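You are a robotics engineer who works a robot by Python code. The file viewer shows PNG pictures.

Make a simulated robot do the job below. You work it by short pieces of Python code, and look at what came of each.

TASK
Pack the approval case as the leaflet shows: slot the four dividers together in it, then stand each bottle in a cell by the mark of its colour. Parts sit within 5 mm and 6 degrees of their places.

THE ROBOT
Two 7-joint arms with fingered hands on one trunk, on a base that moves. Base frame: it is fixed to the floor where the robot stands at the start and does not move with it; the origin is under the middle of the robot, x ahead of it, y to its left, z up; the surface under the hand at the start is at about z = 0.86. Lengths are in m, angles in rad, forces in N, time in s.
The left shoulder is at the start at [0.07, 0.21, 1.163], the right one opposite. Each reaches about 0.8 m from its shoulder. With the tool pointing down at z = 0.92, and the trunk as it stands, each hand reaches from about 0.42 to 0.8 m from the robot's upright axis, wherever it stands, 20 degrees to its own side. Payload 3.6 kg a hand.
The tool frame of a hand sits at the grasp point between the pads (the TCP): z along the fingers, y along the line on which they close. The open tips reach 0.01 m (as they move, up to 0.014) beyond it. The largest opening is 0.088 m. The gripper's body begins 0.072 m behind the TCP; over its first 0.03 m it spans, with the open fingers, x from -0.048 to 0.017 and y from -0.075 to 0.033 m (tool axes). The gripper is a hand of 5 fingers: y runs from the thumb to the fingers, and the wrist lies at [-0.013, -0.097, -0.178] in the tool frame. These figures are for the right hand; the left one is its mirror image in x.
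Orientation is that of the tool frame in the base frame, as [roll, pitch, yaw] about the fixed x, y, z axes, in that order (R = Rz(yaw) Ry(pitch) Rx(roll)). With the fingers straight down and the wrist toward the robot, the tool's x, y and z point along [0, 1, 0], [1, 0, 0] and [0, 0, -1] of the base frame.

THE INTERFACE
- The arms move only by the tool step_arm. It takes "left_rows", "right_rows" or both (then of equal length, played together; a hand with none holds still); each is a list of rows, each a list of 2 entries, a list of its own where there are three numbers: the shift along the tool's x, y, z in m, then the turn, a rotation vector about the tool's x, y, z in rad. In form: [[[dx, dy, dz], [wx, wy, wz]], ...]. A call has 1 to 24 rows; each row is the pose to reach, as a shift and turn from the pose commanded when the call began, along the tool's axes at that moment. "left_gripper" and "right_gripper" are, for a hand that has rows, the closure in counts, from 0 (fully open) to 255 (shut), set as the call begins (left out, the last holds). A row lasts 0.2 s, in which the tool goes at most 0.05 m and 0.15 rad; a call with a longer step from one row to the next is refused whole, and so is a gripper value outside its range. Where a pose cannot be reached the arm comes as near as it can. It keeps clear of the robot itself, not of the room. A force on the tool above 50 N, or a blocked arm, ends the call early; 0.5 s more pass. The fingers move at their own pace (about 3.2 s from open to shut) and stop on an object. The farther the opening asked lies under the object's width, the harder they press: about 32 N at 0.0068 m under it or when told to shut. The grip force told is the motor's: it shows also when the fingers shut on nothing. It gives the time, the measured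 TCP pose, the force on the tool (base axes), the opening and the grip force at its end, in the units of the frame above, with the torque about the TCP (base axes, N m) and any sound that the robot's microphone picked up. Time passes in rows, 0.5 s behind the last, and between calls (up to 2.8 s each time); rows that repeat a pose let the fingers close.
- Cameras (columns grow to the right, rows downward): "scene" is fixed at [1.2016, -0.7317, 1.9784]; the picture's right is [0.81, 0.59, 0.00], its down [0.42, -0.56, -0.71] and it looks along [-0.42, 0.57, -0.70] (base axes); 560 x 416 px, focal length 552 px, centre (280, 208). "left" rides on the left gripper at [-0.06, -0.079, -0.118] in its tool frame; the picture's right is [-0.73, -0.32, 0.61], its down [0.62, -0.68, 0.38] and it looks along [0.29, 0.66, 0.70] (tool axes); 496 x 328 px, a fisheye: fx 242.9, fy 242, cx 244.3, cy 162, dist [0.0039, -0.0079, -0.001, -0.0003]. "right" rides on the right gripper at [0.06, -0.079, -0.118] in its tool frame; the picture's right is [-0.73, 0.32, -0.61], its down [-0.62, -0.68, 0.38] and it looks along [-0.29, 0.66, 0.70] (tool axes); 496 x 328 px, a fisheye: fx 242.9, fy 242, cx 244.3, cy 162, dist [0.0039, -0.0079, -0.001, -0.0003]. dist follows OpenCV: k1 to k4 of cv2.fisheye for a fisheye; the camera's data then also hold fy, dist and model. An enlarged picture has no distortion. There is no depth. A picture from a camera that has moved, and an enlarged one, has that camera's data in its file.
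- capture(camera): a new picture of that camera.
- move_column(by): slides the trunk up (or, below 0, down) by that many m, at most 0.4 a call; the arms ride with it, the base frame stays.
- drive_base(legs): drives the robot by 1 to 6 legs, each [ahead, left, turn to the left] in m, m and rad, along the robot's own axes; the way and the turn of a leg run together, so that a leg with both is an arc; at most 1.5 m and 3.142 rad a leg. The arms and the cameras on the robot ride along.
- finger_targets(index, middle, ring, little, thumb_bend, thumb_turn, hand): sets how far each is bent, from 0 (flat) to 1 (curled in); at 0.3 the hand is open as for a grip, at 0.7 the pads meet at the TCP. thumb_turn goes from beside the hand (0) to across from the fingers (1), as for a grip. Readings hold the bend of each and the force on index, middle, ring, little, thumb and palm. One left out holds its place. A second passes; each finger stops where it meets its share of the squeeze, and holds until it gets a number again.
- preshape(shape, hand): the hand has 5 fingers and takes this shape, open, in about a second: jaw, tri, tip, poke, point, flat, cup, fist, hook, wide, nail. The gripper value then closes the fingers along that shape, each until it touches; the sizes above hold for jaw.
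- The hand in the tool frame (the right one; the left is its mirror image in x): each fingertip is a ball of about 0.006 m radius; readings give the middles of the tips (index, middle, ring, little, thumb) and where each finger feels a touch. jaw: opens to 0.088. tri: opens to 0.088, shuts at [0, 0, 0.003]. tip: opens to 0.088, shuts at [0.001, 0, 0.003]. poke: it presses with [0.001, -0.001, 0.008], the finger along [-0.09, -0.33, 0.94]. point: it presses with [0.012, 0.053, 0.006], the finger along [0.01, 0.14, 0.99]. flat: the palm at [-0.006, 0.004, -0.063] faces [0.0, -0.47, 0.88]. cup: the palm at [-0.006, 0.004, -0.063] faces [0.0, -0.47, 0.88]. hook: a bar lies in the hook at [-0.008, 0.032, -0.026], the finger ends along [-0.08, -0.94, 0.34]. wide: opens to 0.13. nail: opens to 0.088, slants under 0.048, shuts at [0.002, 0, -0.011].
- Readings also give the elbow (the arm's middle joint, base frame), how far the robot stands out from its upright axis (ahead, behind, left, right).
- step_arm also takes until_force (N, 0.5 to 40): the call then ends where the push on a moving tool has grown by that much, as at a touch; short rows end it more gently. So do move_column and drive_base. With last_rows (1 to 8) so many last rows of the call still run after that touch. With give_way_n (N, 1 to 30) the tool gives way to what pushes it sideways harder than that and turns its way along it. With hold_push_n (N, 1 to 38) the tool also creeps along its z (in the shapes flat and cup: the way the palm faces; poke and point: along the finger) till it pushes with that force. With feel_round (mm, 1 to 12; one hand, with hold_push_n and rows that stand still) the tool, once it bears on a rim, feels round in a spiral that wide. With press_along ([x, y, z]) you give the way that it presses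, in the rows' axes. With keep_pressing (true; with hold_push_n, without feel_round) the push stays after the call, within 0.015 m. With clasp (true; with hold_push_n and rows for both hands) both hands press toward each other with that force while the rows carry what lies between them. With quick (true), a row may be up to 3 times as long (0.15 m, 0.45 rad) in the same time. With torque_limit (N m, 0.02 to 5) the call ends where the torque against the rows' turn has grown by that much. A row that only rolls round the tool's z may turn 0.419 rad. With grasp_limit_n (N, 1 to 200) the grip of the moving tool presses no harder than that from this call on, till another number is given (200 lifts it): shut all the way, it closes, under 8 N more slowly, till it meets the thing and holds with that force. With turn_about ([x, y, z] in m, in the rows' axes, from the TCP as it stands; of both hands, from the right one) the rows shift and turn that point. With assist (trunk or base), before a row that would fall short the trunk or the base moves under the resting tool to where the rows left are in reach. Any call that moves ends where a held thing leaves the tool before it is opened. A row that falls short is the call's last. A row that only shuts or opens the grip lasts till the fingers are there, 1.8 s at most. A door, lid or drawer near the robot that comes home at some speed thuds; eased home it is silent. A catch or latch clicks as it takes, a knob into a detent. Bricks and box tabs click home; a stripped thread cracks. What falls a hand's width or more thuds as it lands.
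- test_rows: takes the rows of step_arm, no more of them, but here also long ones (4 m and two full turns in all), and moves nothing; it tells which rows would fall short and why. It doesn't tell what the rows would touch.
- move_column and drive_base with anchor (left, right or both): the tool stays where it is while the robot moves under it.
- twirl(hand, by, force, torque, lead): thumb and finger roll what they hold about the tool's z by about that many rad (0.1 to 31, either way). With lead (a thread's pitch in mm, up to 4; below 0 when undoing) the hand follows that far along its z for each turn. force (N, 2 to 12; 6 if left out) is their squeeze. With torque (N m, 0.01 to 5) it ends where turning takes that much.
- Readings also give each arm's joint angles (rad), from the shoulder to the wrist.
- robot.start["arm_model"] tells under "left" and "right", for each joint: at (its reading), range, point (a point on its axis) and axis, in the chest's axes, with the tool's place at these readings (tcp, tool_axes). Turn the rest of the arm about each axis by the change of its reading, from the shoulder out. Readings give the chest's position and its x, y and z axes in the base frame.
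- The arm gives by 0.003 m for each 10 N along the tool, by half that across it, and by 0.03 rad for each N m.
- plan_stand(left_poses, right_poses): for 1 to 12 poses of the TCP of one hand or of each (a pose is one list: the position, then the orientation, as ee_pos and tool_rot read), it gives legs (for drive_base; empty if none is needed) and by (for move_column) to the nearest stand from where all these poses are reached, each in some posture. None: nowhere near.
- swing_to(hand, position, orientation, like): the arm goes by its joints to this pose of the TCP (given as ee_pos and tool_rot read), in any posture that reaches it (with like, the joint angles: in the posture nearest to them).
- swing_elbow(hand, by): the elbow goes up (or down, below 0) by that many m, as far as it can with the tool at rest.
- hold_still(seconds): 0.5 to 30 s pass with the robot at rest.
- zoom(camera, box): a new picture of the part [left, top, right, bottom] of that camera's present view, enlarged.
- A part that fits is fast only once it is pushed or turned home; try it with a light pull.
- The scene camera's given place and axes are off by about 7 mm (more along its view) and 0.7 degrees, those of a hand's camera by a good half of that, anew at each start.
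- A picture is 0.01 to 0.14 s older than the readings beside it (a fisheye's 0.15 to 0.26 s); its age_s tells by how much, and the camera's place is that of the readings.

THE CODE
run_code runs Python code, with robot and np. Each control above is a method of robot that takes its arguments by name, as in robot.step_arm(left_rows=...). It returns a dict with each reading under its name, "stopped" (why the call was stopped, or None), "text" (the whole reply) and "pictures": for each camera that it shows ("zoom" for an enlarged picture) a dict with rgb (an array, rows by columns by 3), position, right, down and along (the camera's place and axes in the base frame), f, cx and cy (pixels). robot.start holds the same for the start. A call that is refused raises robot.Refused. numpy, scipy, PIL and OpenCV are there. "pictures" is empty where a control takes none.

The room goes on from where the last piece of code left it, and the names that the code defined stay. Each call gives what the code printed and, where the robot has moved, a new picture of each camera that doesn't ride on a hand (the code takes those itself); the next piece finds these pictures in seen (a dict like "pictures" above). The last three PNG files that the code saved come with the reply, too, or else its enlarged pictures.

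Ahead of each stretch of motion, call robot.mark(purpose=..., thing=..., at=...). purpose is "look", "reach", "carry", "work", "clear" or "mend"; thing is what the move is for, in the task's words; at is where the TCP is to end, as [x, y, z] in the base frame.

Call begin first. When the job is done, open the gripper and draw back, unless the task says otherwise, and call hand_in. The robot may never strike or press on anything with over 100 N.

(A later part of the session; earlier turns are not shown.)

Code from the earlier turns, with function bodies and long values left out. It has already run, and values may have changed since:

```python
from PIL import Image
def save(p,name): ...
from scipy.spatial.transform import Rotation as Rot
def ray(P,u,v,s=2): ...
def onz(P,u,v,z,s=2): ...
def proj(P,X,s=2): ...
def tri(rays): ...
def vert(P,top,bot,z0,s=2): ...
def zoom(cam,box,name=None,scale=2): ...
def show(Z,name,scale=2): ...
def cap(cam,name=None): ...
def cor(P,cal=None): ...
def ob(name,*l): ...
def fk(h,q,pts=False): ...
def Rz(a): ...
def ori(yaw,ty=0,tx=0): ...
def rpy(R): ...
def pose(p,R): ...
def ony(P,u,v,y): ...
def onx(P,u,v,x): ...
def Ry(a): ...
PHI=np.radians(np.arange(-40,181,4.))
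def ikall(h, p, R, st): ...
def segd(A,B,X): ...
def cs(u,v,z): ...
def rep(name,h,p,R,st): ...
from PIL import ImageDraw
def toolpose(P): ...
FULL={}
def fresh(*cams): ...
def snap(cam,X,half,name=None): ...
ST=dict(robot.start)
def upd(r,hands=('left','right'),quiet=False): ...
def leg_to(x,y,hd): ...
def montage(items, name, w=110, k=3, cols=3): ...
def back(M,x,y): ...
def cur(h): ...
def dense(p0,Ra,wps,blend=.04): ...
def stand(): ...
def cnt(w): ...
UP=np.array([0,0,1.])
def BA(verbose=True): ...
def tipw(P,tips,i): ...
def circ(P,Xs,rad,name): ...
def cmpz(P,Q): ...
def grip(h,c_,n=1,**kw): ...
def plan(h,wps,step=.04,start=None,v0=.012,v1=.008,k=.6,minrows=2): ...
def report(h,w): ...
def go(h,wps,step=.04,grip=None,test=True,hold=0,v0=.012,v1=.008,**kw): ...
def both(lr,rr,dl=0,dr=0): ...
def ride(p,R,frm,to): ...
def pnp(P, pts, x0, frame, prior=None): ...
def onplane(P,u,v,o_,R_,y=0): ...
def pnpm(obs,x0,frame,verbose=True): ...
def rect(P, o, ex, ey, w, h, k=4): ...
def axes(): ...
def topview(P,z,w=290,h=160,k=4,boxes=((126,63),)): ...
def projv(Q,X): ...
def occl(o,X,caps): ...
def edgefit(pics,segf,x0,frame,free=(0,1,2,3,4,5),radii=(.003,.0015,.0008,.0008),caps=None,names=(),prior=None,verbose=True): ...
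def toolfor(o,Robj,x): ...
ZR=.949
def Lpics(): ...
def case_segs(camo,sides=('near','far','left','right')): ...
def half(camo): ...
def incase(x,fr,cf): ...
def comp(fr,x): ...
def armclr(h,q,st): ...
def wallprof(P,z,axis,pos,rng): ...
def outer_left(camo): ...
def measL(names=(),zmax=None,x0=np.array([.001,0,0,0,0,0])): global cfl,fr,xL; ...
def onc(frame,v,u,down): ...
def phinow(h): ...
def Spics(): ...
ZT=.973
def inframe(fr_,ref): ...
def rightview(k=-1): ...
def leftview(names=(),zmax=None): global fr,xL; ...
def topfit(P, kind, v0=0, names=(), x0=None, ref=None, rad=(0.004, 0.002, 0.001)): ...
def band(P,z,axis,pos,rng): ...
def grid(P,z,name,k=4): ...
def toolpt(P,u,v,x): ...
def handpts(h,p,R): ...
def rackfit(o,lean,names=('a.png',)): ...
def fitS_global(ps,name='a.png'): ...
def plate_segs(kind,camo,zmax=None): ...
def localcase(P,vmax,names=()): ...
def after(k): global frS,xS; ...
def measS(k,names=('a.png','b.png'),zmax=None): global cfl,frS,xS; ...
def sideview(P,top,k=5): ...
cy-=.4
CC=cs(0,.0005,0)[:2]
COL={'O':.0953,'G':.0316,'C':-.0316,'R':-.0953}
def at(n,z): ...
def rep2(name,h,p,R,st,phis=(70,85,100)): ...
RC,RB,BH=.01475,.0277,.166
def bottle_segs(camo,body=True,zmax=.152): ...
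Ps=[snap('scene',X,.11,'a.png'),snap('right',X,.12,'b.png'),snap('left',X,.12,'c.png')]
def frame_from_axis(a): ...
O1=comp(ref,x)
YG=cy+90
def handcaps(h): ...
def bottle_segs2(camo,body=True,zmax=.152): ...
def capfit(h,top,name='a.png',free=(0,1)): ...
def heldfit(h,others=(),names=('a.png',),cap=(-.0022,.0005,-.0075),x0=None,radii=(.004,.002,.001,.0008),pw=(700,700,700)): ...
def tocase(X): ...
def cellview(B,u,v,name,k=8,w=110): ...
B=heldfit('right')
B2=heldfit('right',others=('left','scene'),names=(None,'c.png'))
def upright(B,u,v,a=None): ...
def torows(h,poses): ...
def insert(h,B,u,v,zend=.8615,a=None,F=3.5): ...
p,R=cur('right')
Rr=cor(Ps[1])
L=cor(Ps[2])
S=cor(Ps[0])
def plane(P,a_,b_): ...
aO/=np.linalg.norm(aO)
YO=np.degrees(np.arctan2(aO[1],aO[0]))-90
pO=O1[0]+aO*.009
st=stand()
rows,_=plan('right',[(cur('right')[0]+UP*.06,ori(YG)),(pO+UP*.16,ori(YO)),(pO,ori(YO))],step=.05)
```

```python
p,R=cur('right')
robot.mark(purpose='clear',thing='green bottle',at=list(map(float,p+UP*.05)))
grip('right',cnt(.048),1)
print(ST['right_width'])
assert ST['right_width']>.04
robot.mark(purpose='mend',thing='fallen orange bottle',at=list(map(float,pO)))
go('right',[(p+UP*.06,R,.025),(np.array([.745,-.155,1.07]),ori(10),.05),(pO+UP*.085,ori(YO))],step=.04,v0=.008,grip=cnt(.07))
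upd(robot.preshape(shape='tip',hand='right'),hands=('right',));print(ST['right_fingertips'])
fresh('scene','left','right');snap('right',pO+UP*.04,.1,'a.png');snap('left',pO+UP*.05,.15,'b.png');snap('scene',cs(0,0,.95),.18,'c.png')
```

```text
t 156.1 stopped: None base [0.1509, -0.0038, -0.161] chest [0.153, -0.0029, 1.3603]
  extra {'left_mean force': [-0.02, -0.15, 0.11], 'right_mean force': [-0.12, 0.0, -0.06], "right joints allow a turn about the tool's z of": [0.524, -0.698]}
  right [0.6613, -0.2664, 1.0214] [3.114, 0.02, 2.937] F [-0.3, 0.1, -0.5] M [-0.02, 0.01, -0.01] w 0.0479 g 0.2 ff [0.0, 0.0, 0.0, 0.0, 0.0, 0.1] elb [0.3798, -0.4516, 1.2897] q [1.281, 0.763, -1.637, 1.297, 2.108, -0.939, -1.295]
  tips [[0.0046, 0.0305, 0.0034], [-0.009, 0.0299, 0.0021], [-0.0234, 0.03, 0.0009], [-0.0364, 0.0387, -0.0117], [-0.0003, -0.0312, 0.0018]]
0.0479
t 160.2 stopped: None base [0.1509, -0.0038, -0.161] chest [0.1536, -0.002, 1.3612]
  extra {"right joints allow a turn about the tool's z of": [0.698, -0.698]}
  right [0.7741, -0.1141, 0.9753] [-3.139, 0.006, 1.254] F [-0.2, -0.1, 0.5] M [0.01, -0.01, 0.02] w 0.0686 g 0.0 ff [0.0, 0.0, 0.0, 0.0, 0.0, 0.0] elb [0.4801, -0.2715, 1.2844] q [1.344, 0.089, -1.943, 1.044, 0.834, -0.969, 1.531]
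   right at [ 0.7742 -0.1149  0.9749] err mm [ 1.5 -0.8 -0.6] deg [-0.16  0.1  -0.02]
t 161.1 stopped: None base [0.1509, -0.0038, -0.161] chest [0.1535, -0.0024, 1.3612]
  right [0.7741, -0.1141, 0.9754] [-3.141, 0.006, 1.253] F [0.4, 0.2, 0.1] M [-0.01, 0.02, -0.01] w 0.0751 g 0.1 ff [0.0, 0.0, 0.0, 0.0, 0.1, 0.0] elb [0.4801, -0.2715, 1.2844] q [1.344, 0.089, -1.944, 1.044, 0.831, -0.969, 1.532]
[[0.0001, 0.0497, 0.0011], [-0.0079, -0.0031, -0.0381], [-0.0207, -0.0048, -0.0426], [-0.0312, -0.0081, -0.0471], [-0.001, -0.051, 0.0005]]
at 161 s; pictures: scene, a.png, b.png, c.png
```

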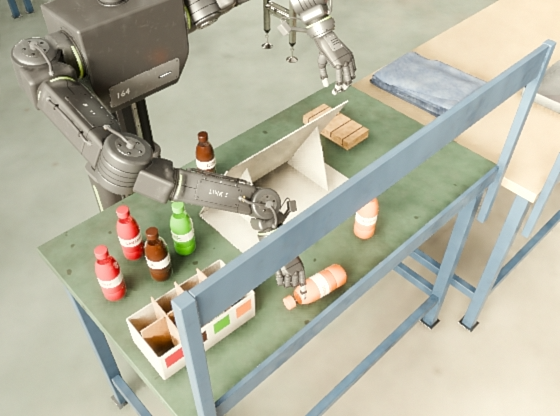

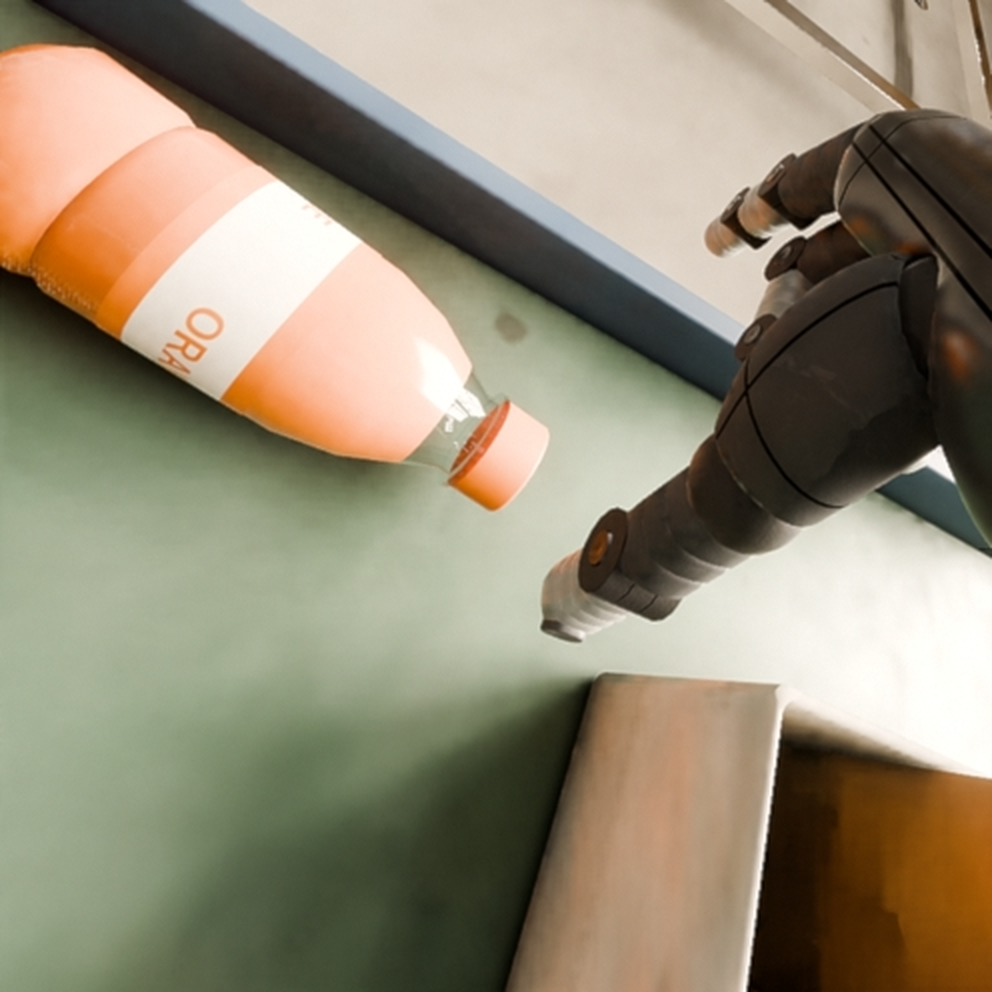

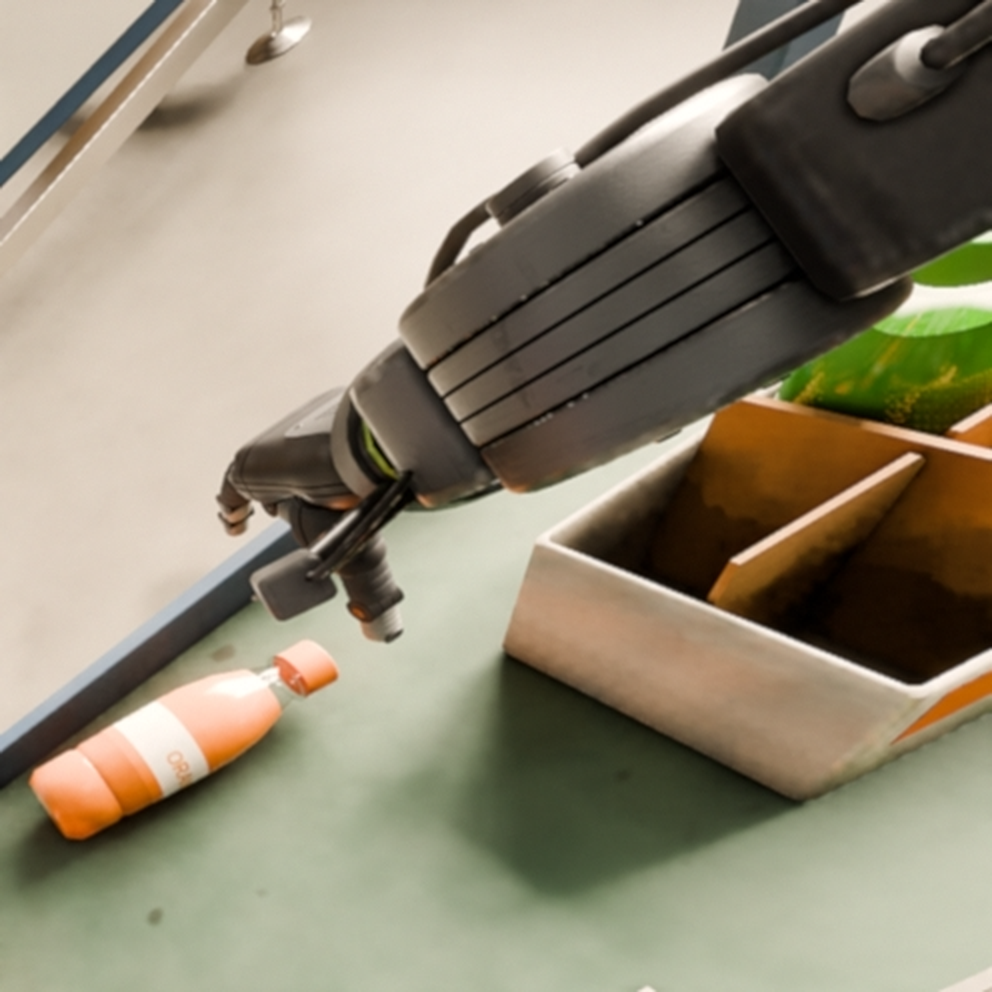

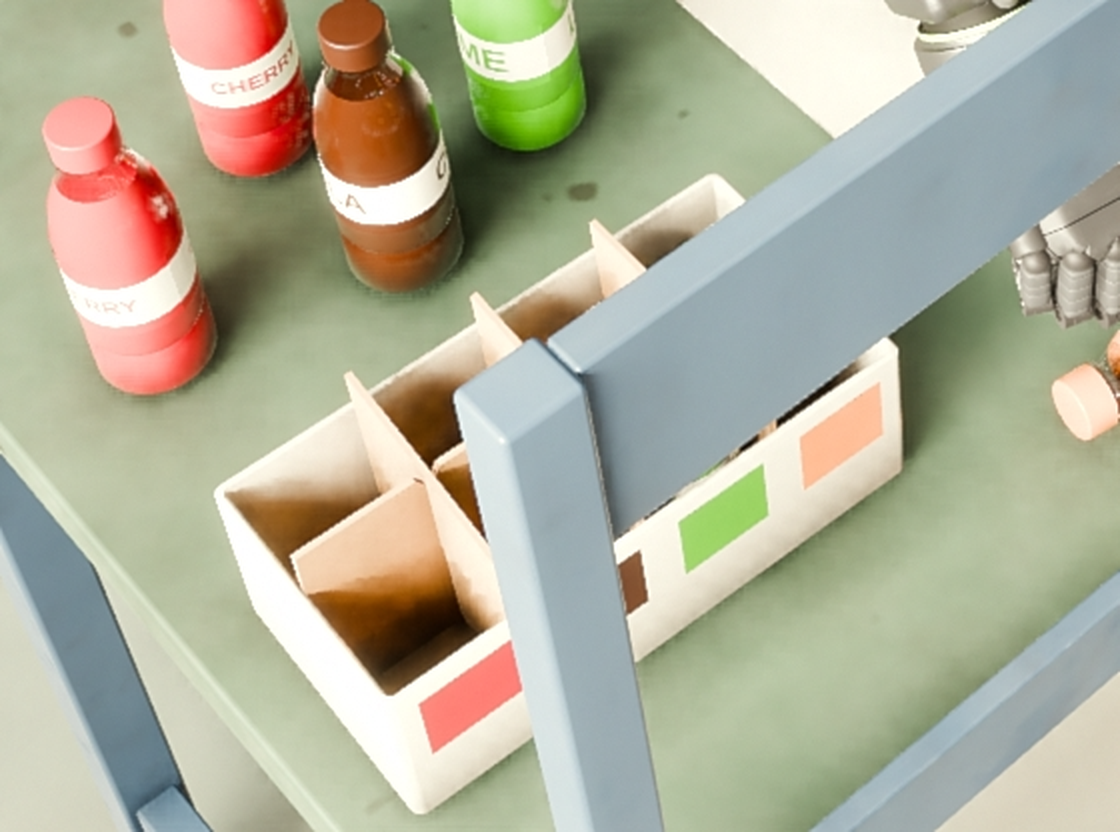

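```python
def lyingfit(names=('a.png',)):
    global O1
    fresh('left','right');P=snap('right',O1[0]+aO*.05,.08)
    x=edgefit([P],lambda c_:bottle_segs(c_,True),np.zeros(6),O1,free=(0,1,2,3),radii=(.003,.0015,.001),names=names,prior=lambda x:[(comp(O1,x)[0][2]-.888)*2000])
    o=comp(O1,x);p,R=toolpose(P);print(' top',o[0],'axis',o[1][:,2],'cap middle in tool mm',np.round(R.T@(o[0]+o[1][:,2]*.0085-p)*1000,1));return o
o=lyingfit()
upd(robot.move_column(by=-.04),hands=('right',))
o=lyingfit(('b.png',));show(FULL['left'],'c.png')
```

```text
fit mm [-1.6 -1.7 -2.9] deg [-0.14  0.    0.  ] n [93] med res 0.15
 top [ 0.7674 -0.1249  0.888 ] axis [ 0.3134  0.9496 -0.0045] cap middle in tool mm [-2.7 -3.4 87. ]
t 162.4 stopped: None base [0.1509, -0.0038, -0.161] chest [0.1522, -0.0025, 1.3215]
  right [0.7731, -0.1156, 0.9352] [-3.141, 0.006, 1.253] F [0.9, -0.3, 0.9] M [-0.01, -0.01, -0.02] w 0.0828 g 0.0 ff [0.0, 0.0, 0.0, 0.0, 0.0, 0.0] elb [0.4775, -0.2729, 1.2407] q [1.346, 0.093, -1.946, 1.047, 0.833, -0.969, 1.534]
fit mm [11.4 -4.9  9.3] deg [1.24 0.   0.  ] n [48] med res 0.32
 top [ 0.7681 -0.1123  0.901 ] axis [ 0.2904  0.9569 -0.0045] cap middle in tool mm [ 9.5 -4.9 35. ]
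at 162 s; pictures: scene, a.png, b.png, c.png
```

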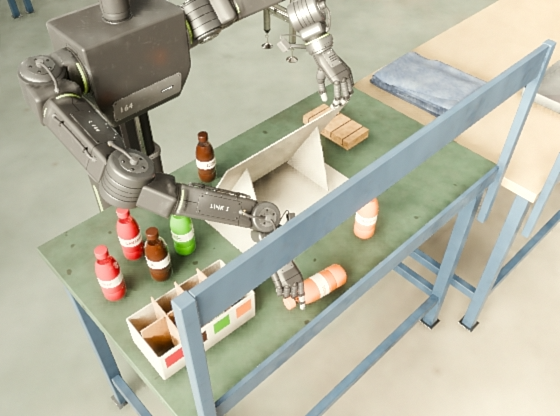

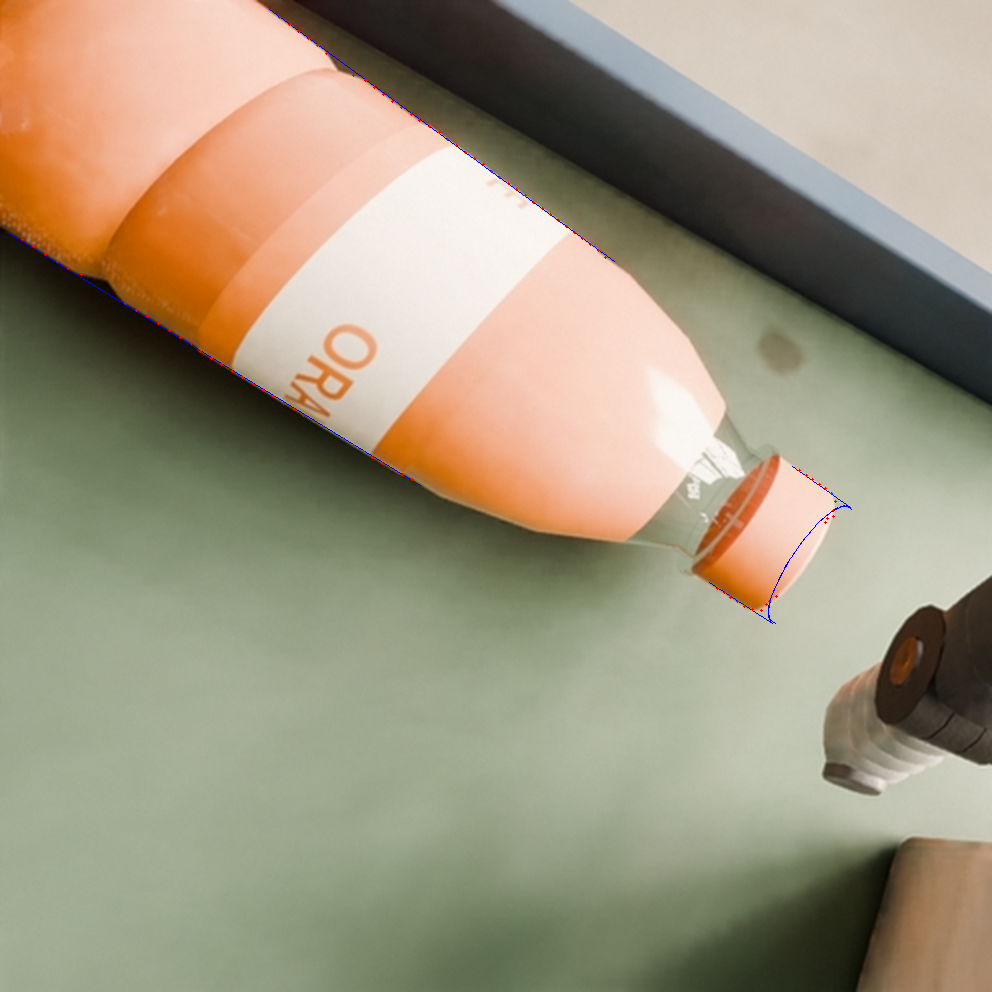

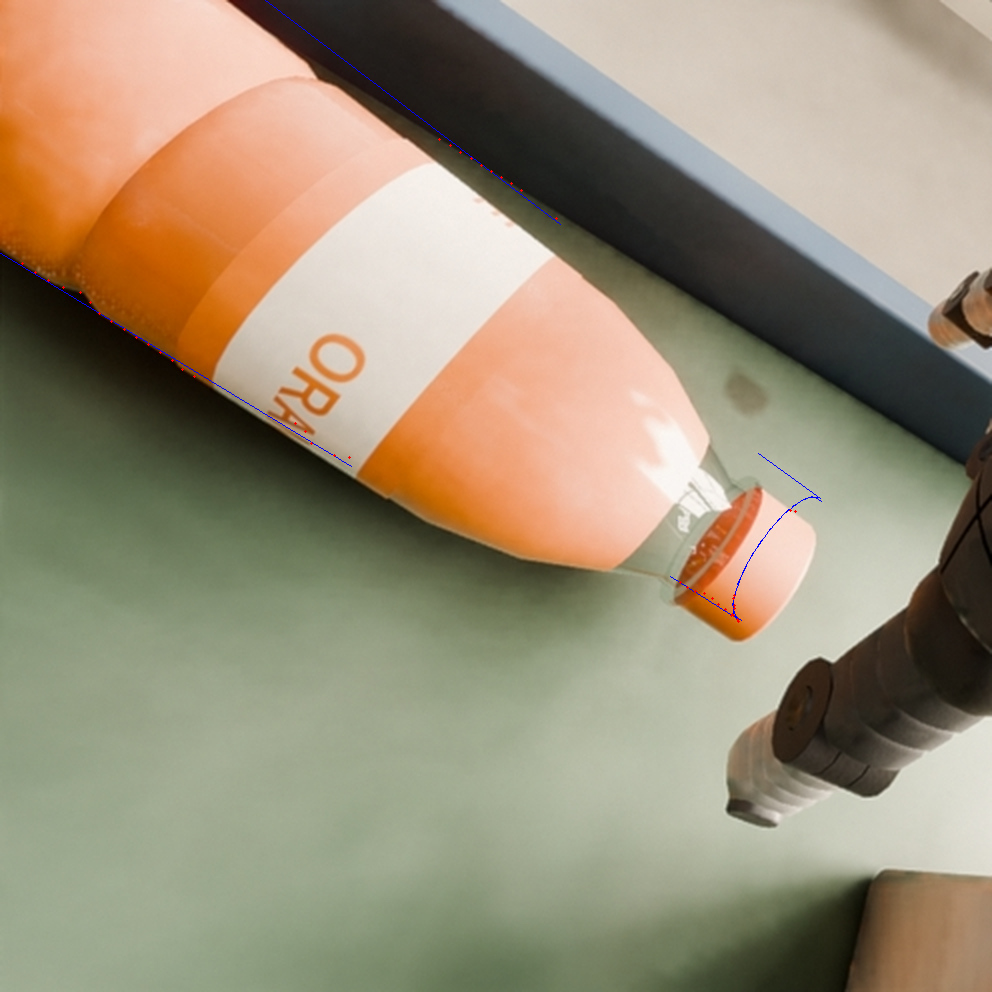

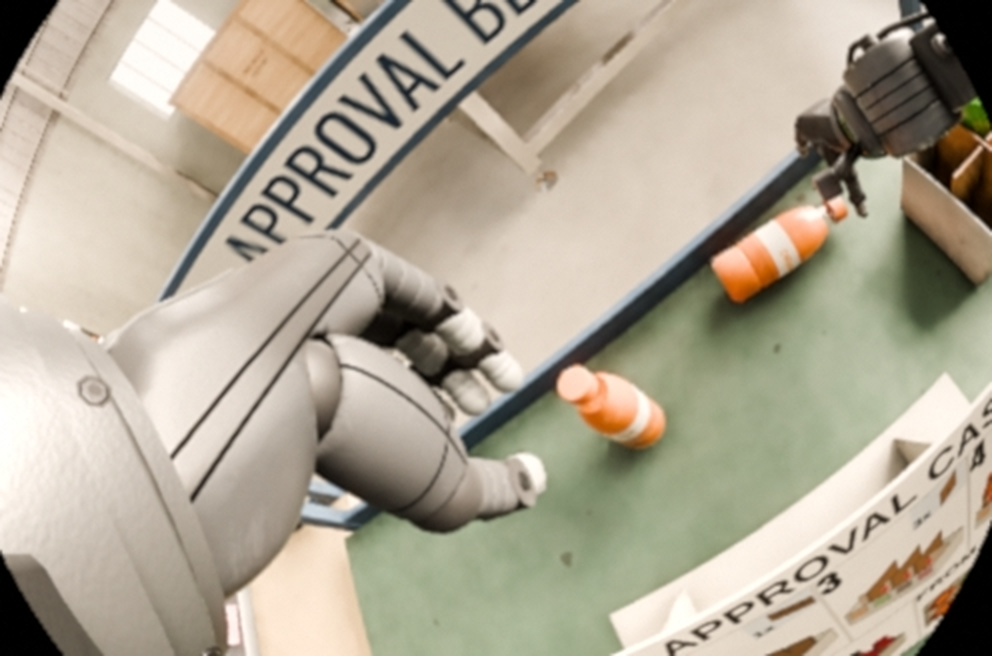

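```python
def bottle_segs3(camo,body=True,zmax=.152):
    if camo[2]<0: return bottle_segs2(camo,body,zmax)
    S=bottle_segs(camo,body,zmax);S=S[:2]+(S[-2:] if body else []);a0=np.arctan2(camo[1],camo[0])
    for z in (.0005,.0165):
        for a_ in np.linspace(a0-1.15,a0+1.15,10):
            c_=np.array([RC*np.cos(a_),RC*np.sin(a_),z]);t=np.array([-np.sin(a_),np.cos(a_),0])*.0025;S.append((c_-t,c_+t))
    return S
O1=(np.array([.7682,-.1227,.888]),frame_from_axis([.313,.95,0]))
def lyingfit(names=('a.png',)):
    fresh('left','right');P=snap('right',O1[0]+aO*.04,.07)
    x=edgefit([P],lambda c_:bottle_segs3(c_,True),np.zeros(6),O1,free=(1,2,3),radii=(.003,.0015,.001),names=names)
    o=comp(O1,x);p,R=toolpose(P);print(' top',o[0],'axis',o[1][:,2],'cap middle in tool mm',np.round(R.T@(o[0]+o[1][:,2]*.0085-p)*1000,1),p);return o
os_=[lyingfit() for i in range(3)]
```

```text
fit mm [ 0.  -2.6  2.6] deg [0.09 0.   0.  ] n [93] med res 0.11
 top [ 0.7666 -0.1194  0.888 ] axis [0.3114 0.9503 0.    ] cap middle in tool mm [ 2.3 -3.9 48. ] [ 0.7723 -0.1145  0.936 ]
fit mm [ 0.  -2.6  2.6] deg [0.09 0.   0.  ] n [93] med res 0.11
 top [ 0.7666 -0.1194  0.888 ] axis [0.3114 0.9503 0.    ] cap middle in tool mm [ 2.3 -3.9 48. ] [ 0.7723 -0.1145  0.936 ]
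fit mm [ 0.  -2.6  2.6] deg [0.1 0.  0. ] n [93] med res 0.13
 top [ 0.7666 -0.1194  0.888 ] axis [0.3113 0.9503 0.    ] cap middle in tool mm [ 2.3 -3.9 48. ] [ 0.7723 -0.1145  0.936 ]
at 162 s; pictures: a.png
```

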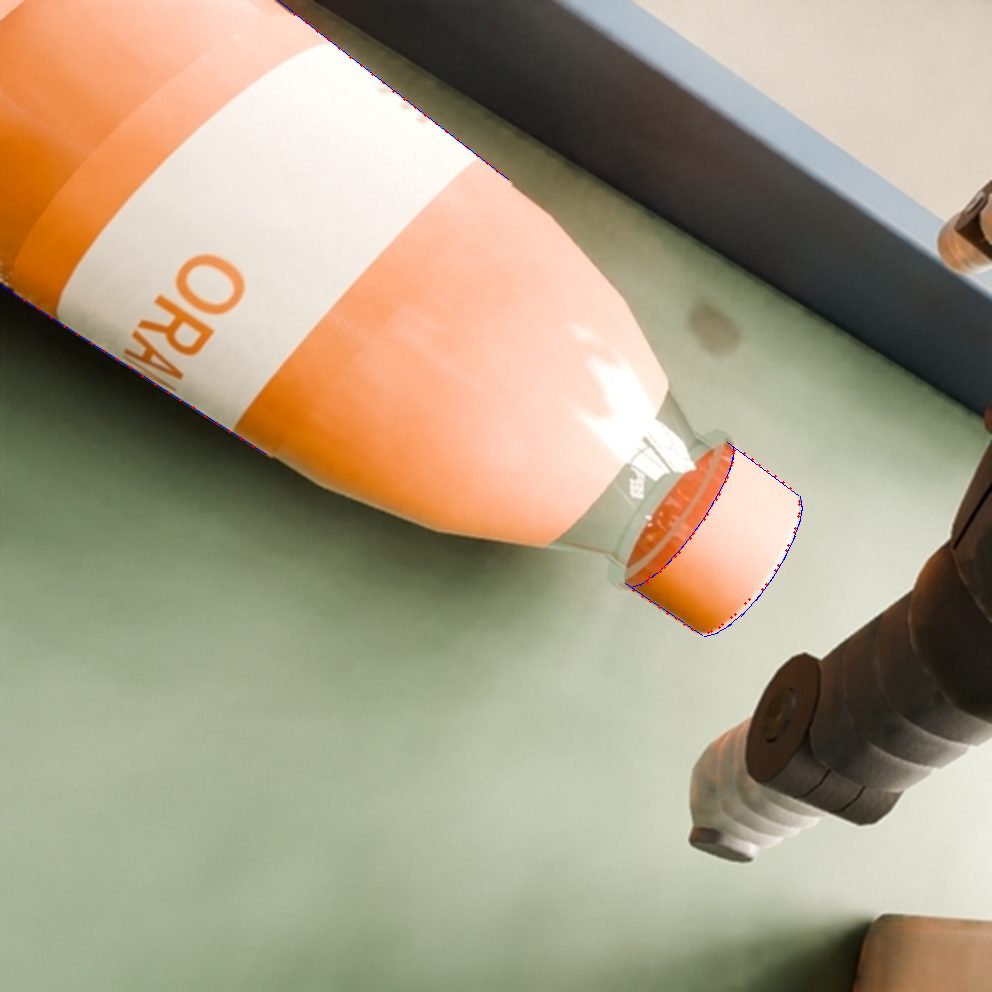

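```python
O1=os_[0];Pprev=snap('right',O1[0]+aO*.04,.07)
tg=np.array([.7678,-.1206,0])+aO*.009;tg[2]=.8895
go('right',[(tg,ori(YO))],step=.012,v0=.007,v1=.004,grip=cnt(.056))
fresh('left','right','scene');Pn=snap('right',O1[0]+aO*.04,.07)
x=edgefit([Pn],lambda c_:bottle_segs3(c_,True),np.zeros(6),O1,free=(0,1,2,3),radii=(.003,.0015,.001),names=('a.png',))
o=comp(O1,x);p,R=toolpose(Pn);print(o[0],np.round(R.T@(o[0]+o[1][:,2]*.0085-p)*1000,1));print(ST['right_fingertips'])
Pl=snap('left',tg,.05,'b.png');Psn=snap('scene',tg,.06,'c.png')
```

```text
t 163.9 stopped: None base [0.1509, -0.0038, -0.161] chest [0.1525, -0.0022, 1.3215]
  extra {"right joints allow a turn about the tool's z of": [0.524, -0.698]}
  right [0.7714, -0.1124, 0.8885] [-3.14, 0.0, 1.253] F [0.8, -0.9, 0.3] M [0.04, 0.02, 0.02] w 0.0557 g 0.1 ff [0.1, 0.0, 0.1, 0.0, 0.1, 0.1] elb [0.4708, -0.2523, 1.2106] q [1.237, 0.03, -1.951, 0.892, 0.777, -0.885, 1.532]
   right at [ 0.7697 -0.1124  0.89  ] err mm [-0.9 -0.3  0.5] deg [-0.06 -0.08 -0.14]
fit mm [-1.9  0.2 -0.3] deg [-0.17  0.    0.  ] n [85] med res 0.03
[ 0.7667 -0.1198  0.8861] [ 0.5 -0.5  3.9]
[[-0.0004, 0.0339, 0.0025], [-0.0073, -0.0026, -0.0402], [-0.0213, -0.0057, -0.0462], [-0.0307, -0.007, -0.0525], [-0.0002, -0.035, 0.0021]]
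at 164 s; pictures: scene, a.png, b.png, c.png
```

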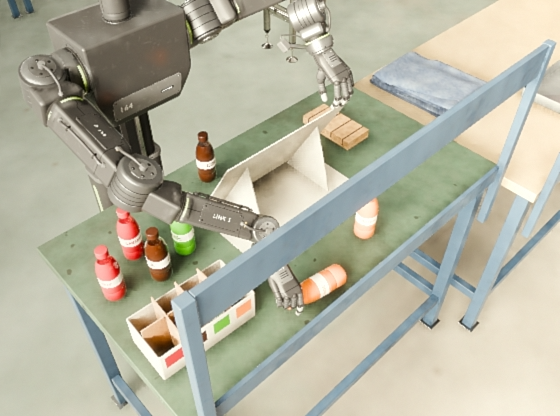

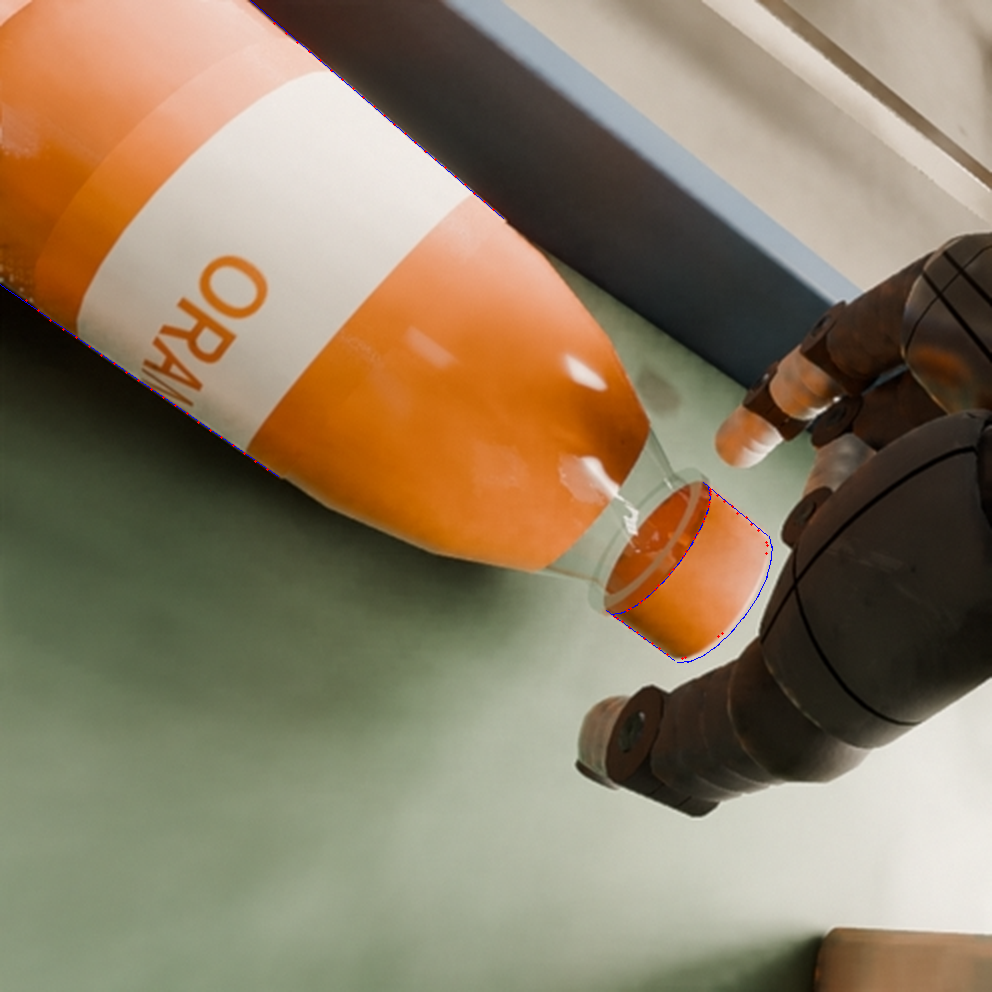

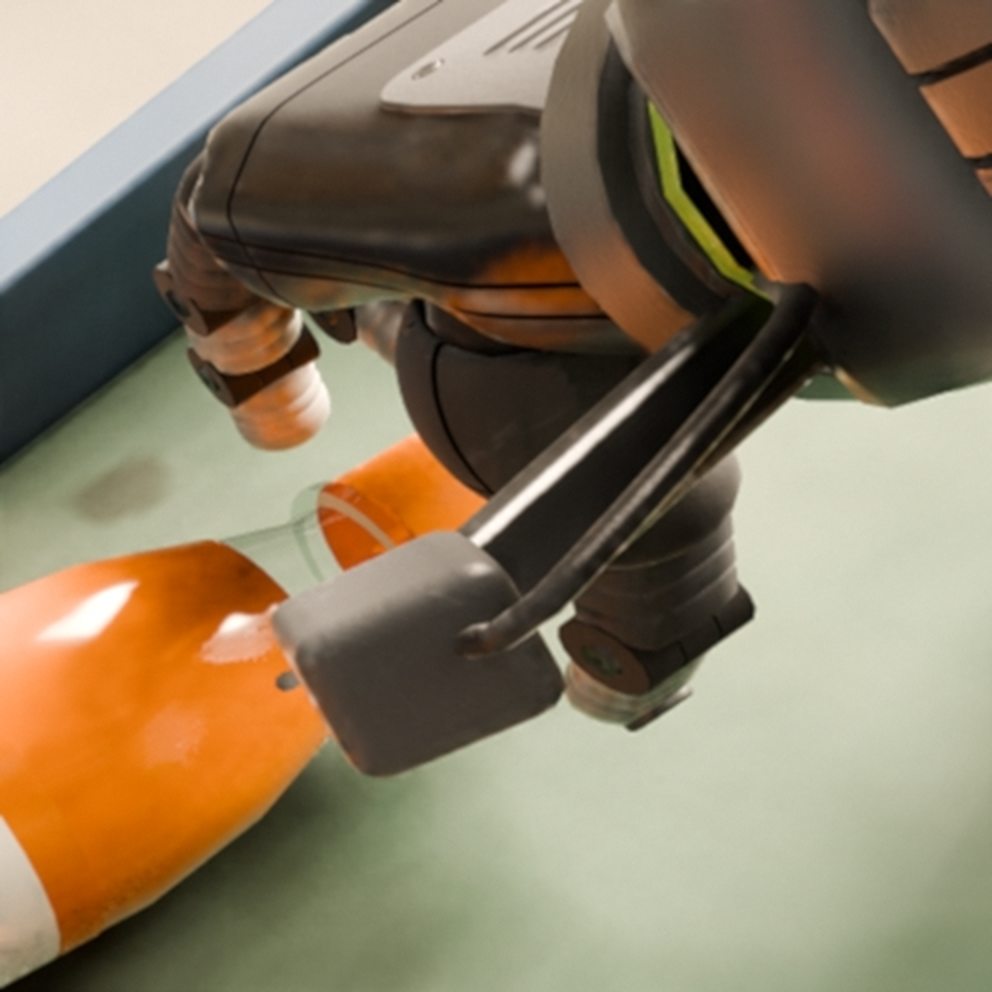

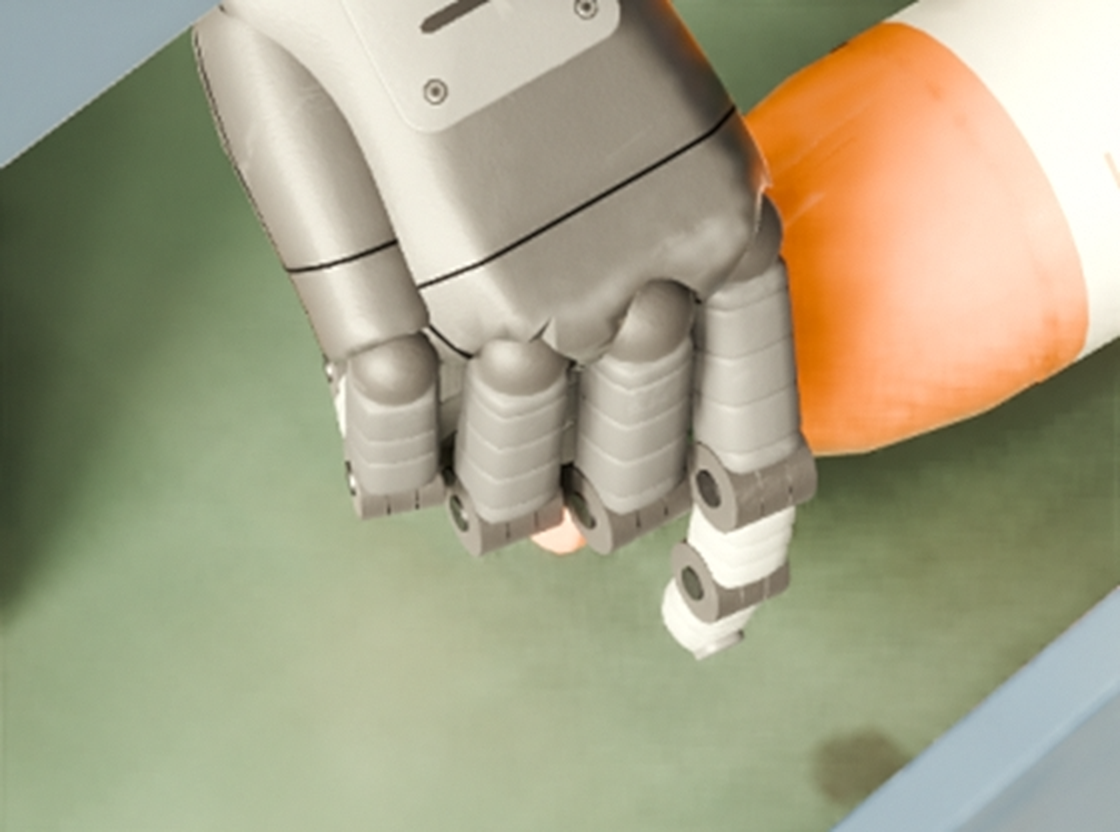

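```python
r=upd(robot.step_arm(right_rows=[[[.0012,0,.0018],[0,0,0]]]*8,right_gripper=255,grasp_limit_n=12),hands=('right',))
print(r['right_fingertips'],r.get('right_touch'))
O1=o;fresh('left','right','scene');Pn=snap('right',O1[0]+aO*.04,.07)
x=edgefit([Pn],lambda c_:bottle_segs3(c_,True),np.zeros(6),O1,free=(0,1,2,3),radii=(.003,.0015,.001),names=('a.png',))
o=comp(O1,x);p,R=toolpose(Pn);print(o[0],np.round(R.T@(o[0]+o[1][:,2]*.0085-p)*1000,1))
```

```text
t 166.7 stopped: None base [0.1509, -0.0038, -0.161] chest [0.1527, -0.0022, 1.3215]
  extra {'left_mean force': [0.11, -0.04, 0.23], 'right_mean force': [0.21, 0.13, 0.2], 'right_touch': [[-0.0004, 0.012, 0.0031], None, None, None, [0.0, -0.0177, 0.0009]], "right joints allow a turn about the tool's z of": [0.524, -0.698]}
  right [0.773, -0.11, 0.887] [-3.14, 0.0, 1.255] F [0.4, 0.2, 1.0] M [0.02, 0.0, -0.01] w 0.0226 g 12.2 ff [11.2, 0.0, 0.0, 0.0, 10.5, 0.1] elb [0.4689, -0.2479, 1.208] q [1.23, 0.021, -1.95, 0.878, 0.775, -0.881, 1.531]
[[0.0007, 0.0143, 0.0033], [-0.0072, -0.0021, -0.0492], [-0.0202, -0.0052, -0.0541], [-0.0313, -0.0064, -0.0579], [-0.0004, -0.0209, 0.0024]] [[-0.0004, 0.012, 0.0031], None, None, None, [0.0, -0.0177, 0.0009]]
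fit mm [ 3.6 -1.1  0.6] deg [0.64 0.   0.  ] n [63] med res 0.03
[ 0.7658 -0.1188  0.8897] [-1.9 -2.  -1.2]
at 167 s; pictures: scene, a.png
```

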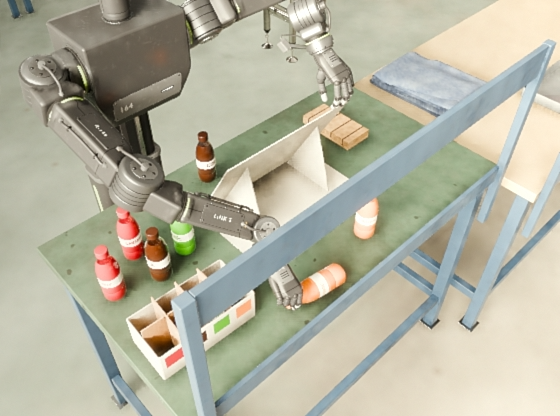

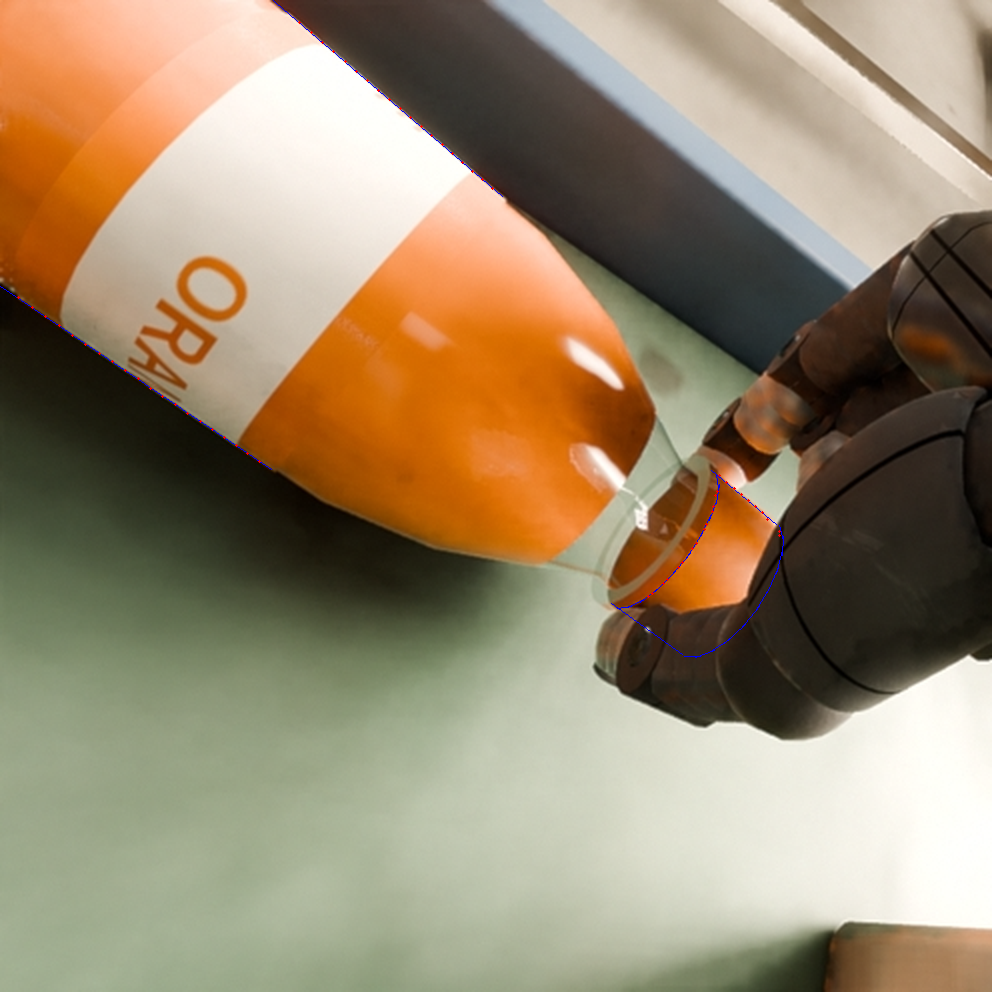

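```python
pA,RA=cur('right')
robot.mark(purpose='mend',thing='fallen orange bottle',at=[float(pA[0]),float(pA[1]),1.03])
go('right',[(pA+UP*.08+aO*.004,ori(YO))],step=.012,v0=.005,v1=.006,hold=1)
print(ST['right_fingertips'],ST.get('right_touch'))
fresh('left','right','scene');p,R=cur('right')
def swingfit(phi,name='a.png',others=('scene',)):
    p,R=cur('right');a=aO*np.sin(np.radians(phi))-UP*np.cos(np.radians(phi));y=R[:,1];xx=np.cross(y,a);Fm=np.array([xx,y,a]).T
    ref=(p+R@[0,-.003,.003]-a*.0105+xx*.0035,Fm);PP=[snap(c_,p+a*.06,.09) for c_ in ('right',*others)]
    x=edgefit(PP,lambda c_:bottle_segs3(c_,True),np.zeros(6),ref,free=(0,1,2,3,4),radii=(.006,.003,.0015,.001),names=(name,'b.png'),prior=lambda x:x[:3]*200)
    o=comp(ref,x);a=o[1][:,2];print('phi',np.degrees(np.arctan2(a@aO,-a[2])),'pinch in bottle mm',np.round(o[1].T@(p+R@[0,-.003,.003]-o[0])*1000,1));return o
o=swingfit(58);snap('left',p+aO*.05-UP*.03,.12,'c.png')
```

```text
t 168.9 stopped: None base [0.1509, -0.0038, -0.161] chest [0.1522, -0.0026, 1.3212]
  extra {'right_touch': [[0.0007, 0.012, 0.0034], None, None, None, [0.0007, -0.015, 0.0009]], "right joints allow a turn about the tool's z of": [0.873, -0.698]}
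  right [0.7735, -0.1071, 0.9672] [-3.136, -0.001, 1.253] F [-0.9, 0.0, -1.2] M [-0.06, 0.01, 0.02] w 0.0216 g 12.0 ff [11.0, 0.0, 0.0, 0.0, 10.3, 0.0] elb [0.4798, -0.2811, 1.2568] q [1.391, 0.113, -1.899, 1.121, 0.852, -1.033, 1.52]
   right at [ 0.7724 -0.1066  0.9663] err mm [ 0.3 -0.9 -2.2] deg [ 0.19  0.11 -0.04]
[[0.0007, 0.0143, 0.0033], [-0.0072, -0.0021, -0.0492], [-0.0206, -0.0042, -0.0551], [-0.031, -0.0053, -0.0592], [-0.0015, -0.0201, 0.0011]] [[0.0007, 0.012, 0.0034], None, None, None, [0.0007, -0.015, 0.0009]]
fit mm [0.1 3.7 1. ] deg [ 2.49 -2.68  0.  ] n [100, 74] med res 0.16
phi 55.32613423612402 pinch in bottle mm [-3.2 -3.3  9.8]
at 169 s; pictures: scene, a.png, b.png, c.png
```

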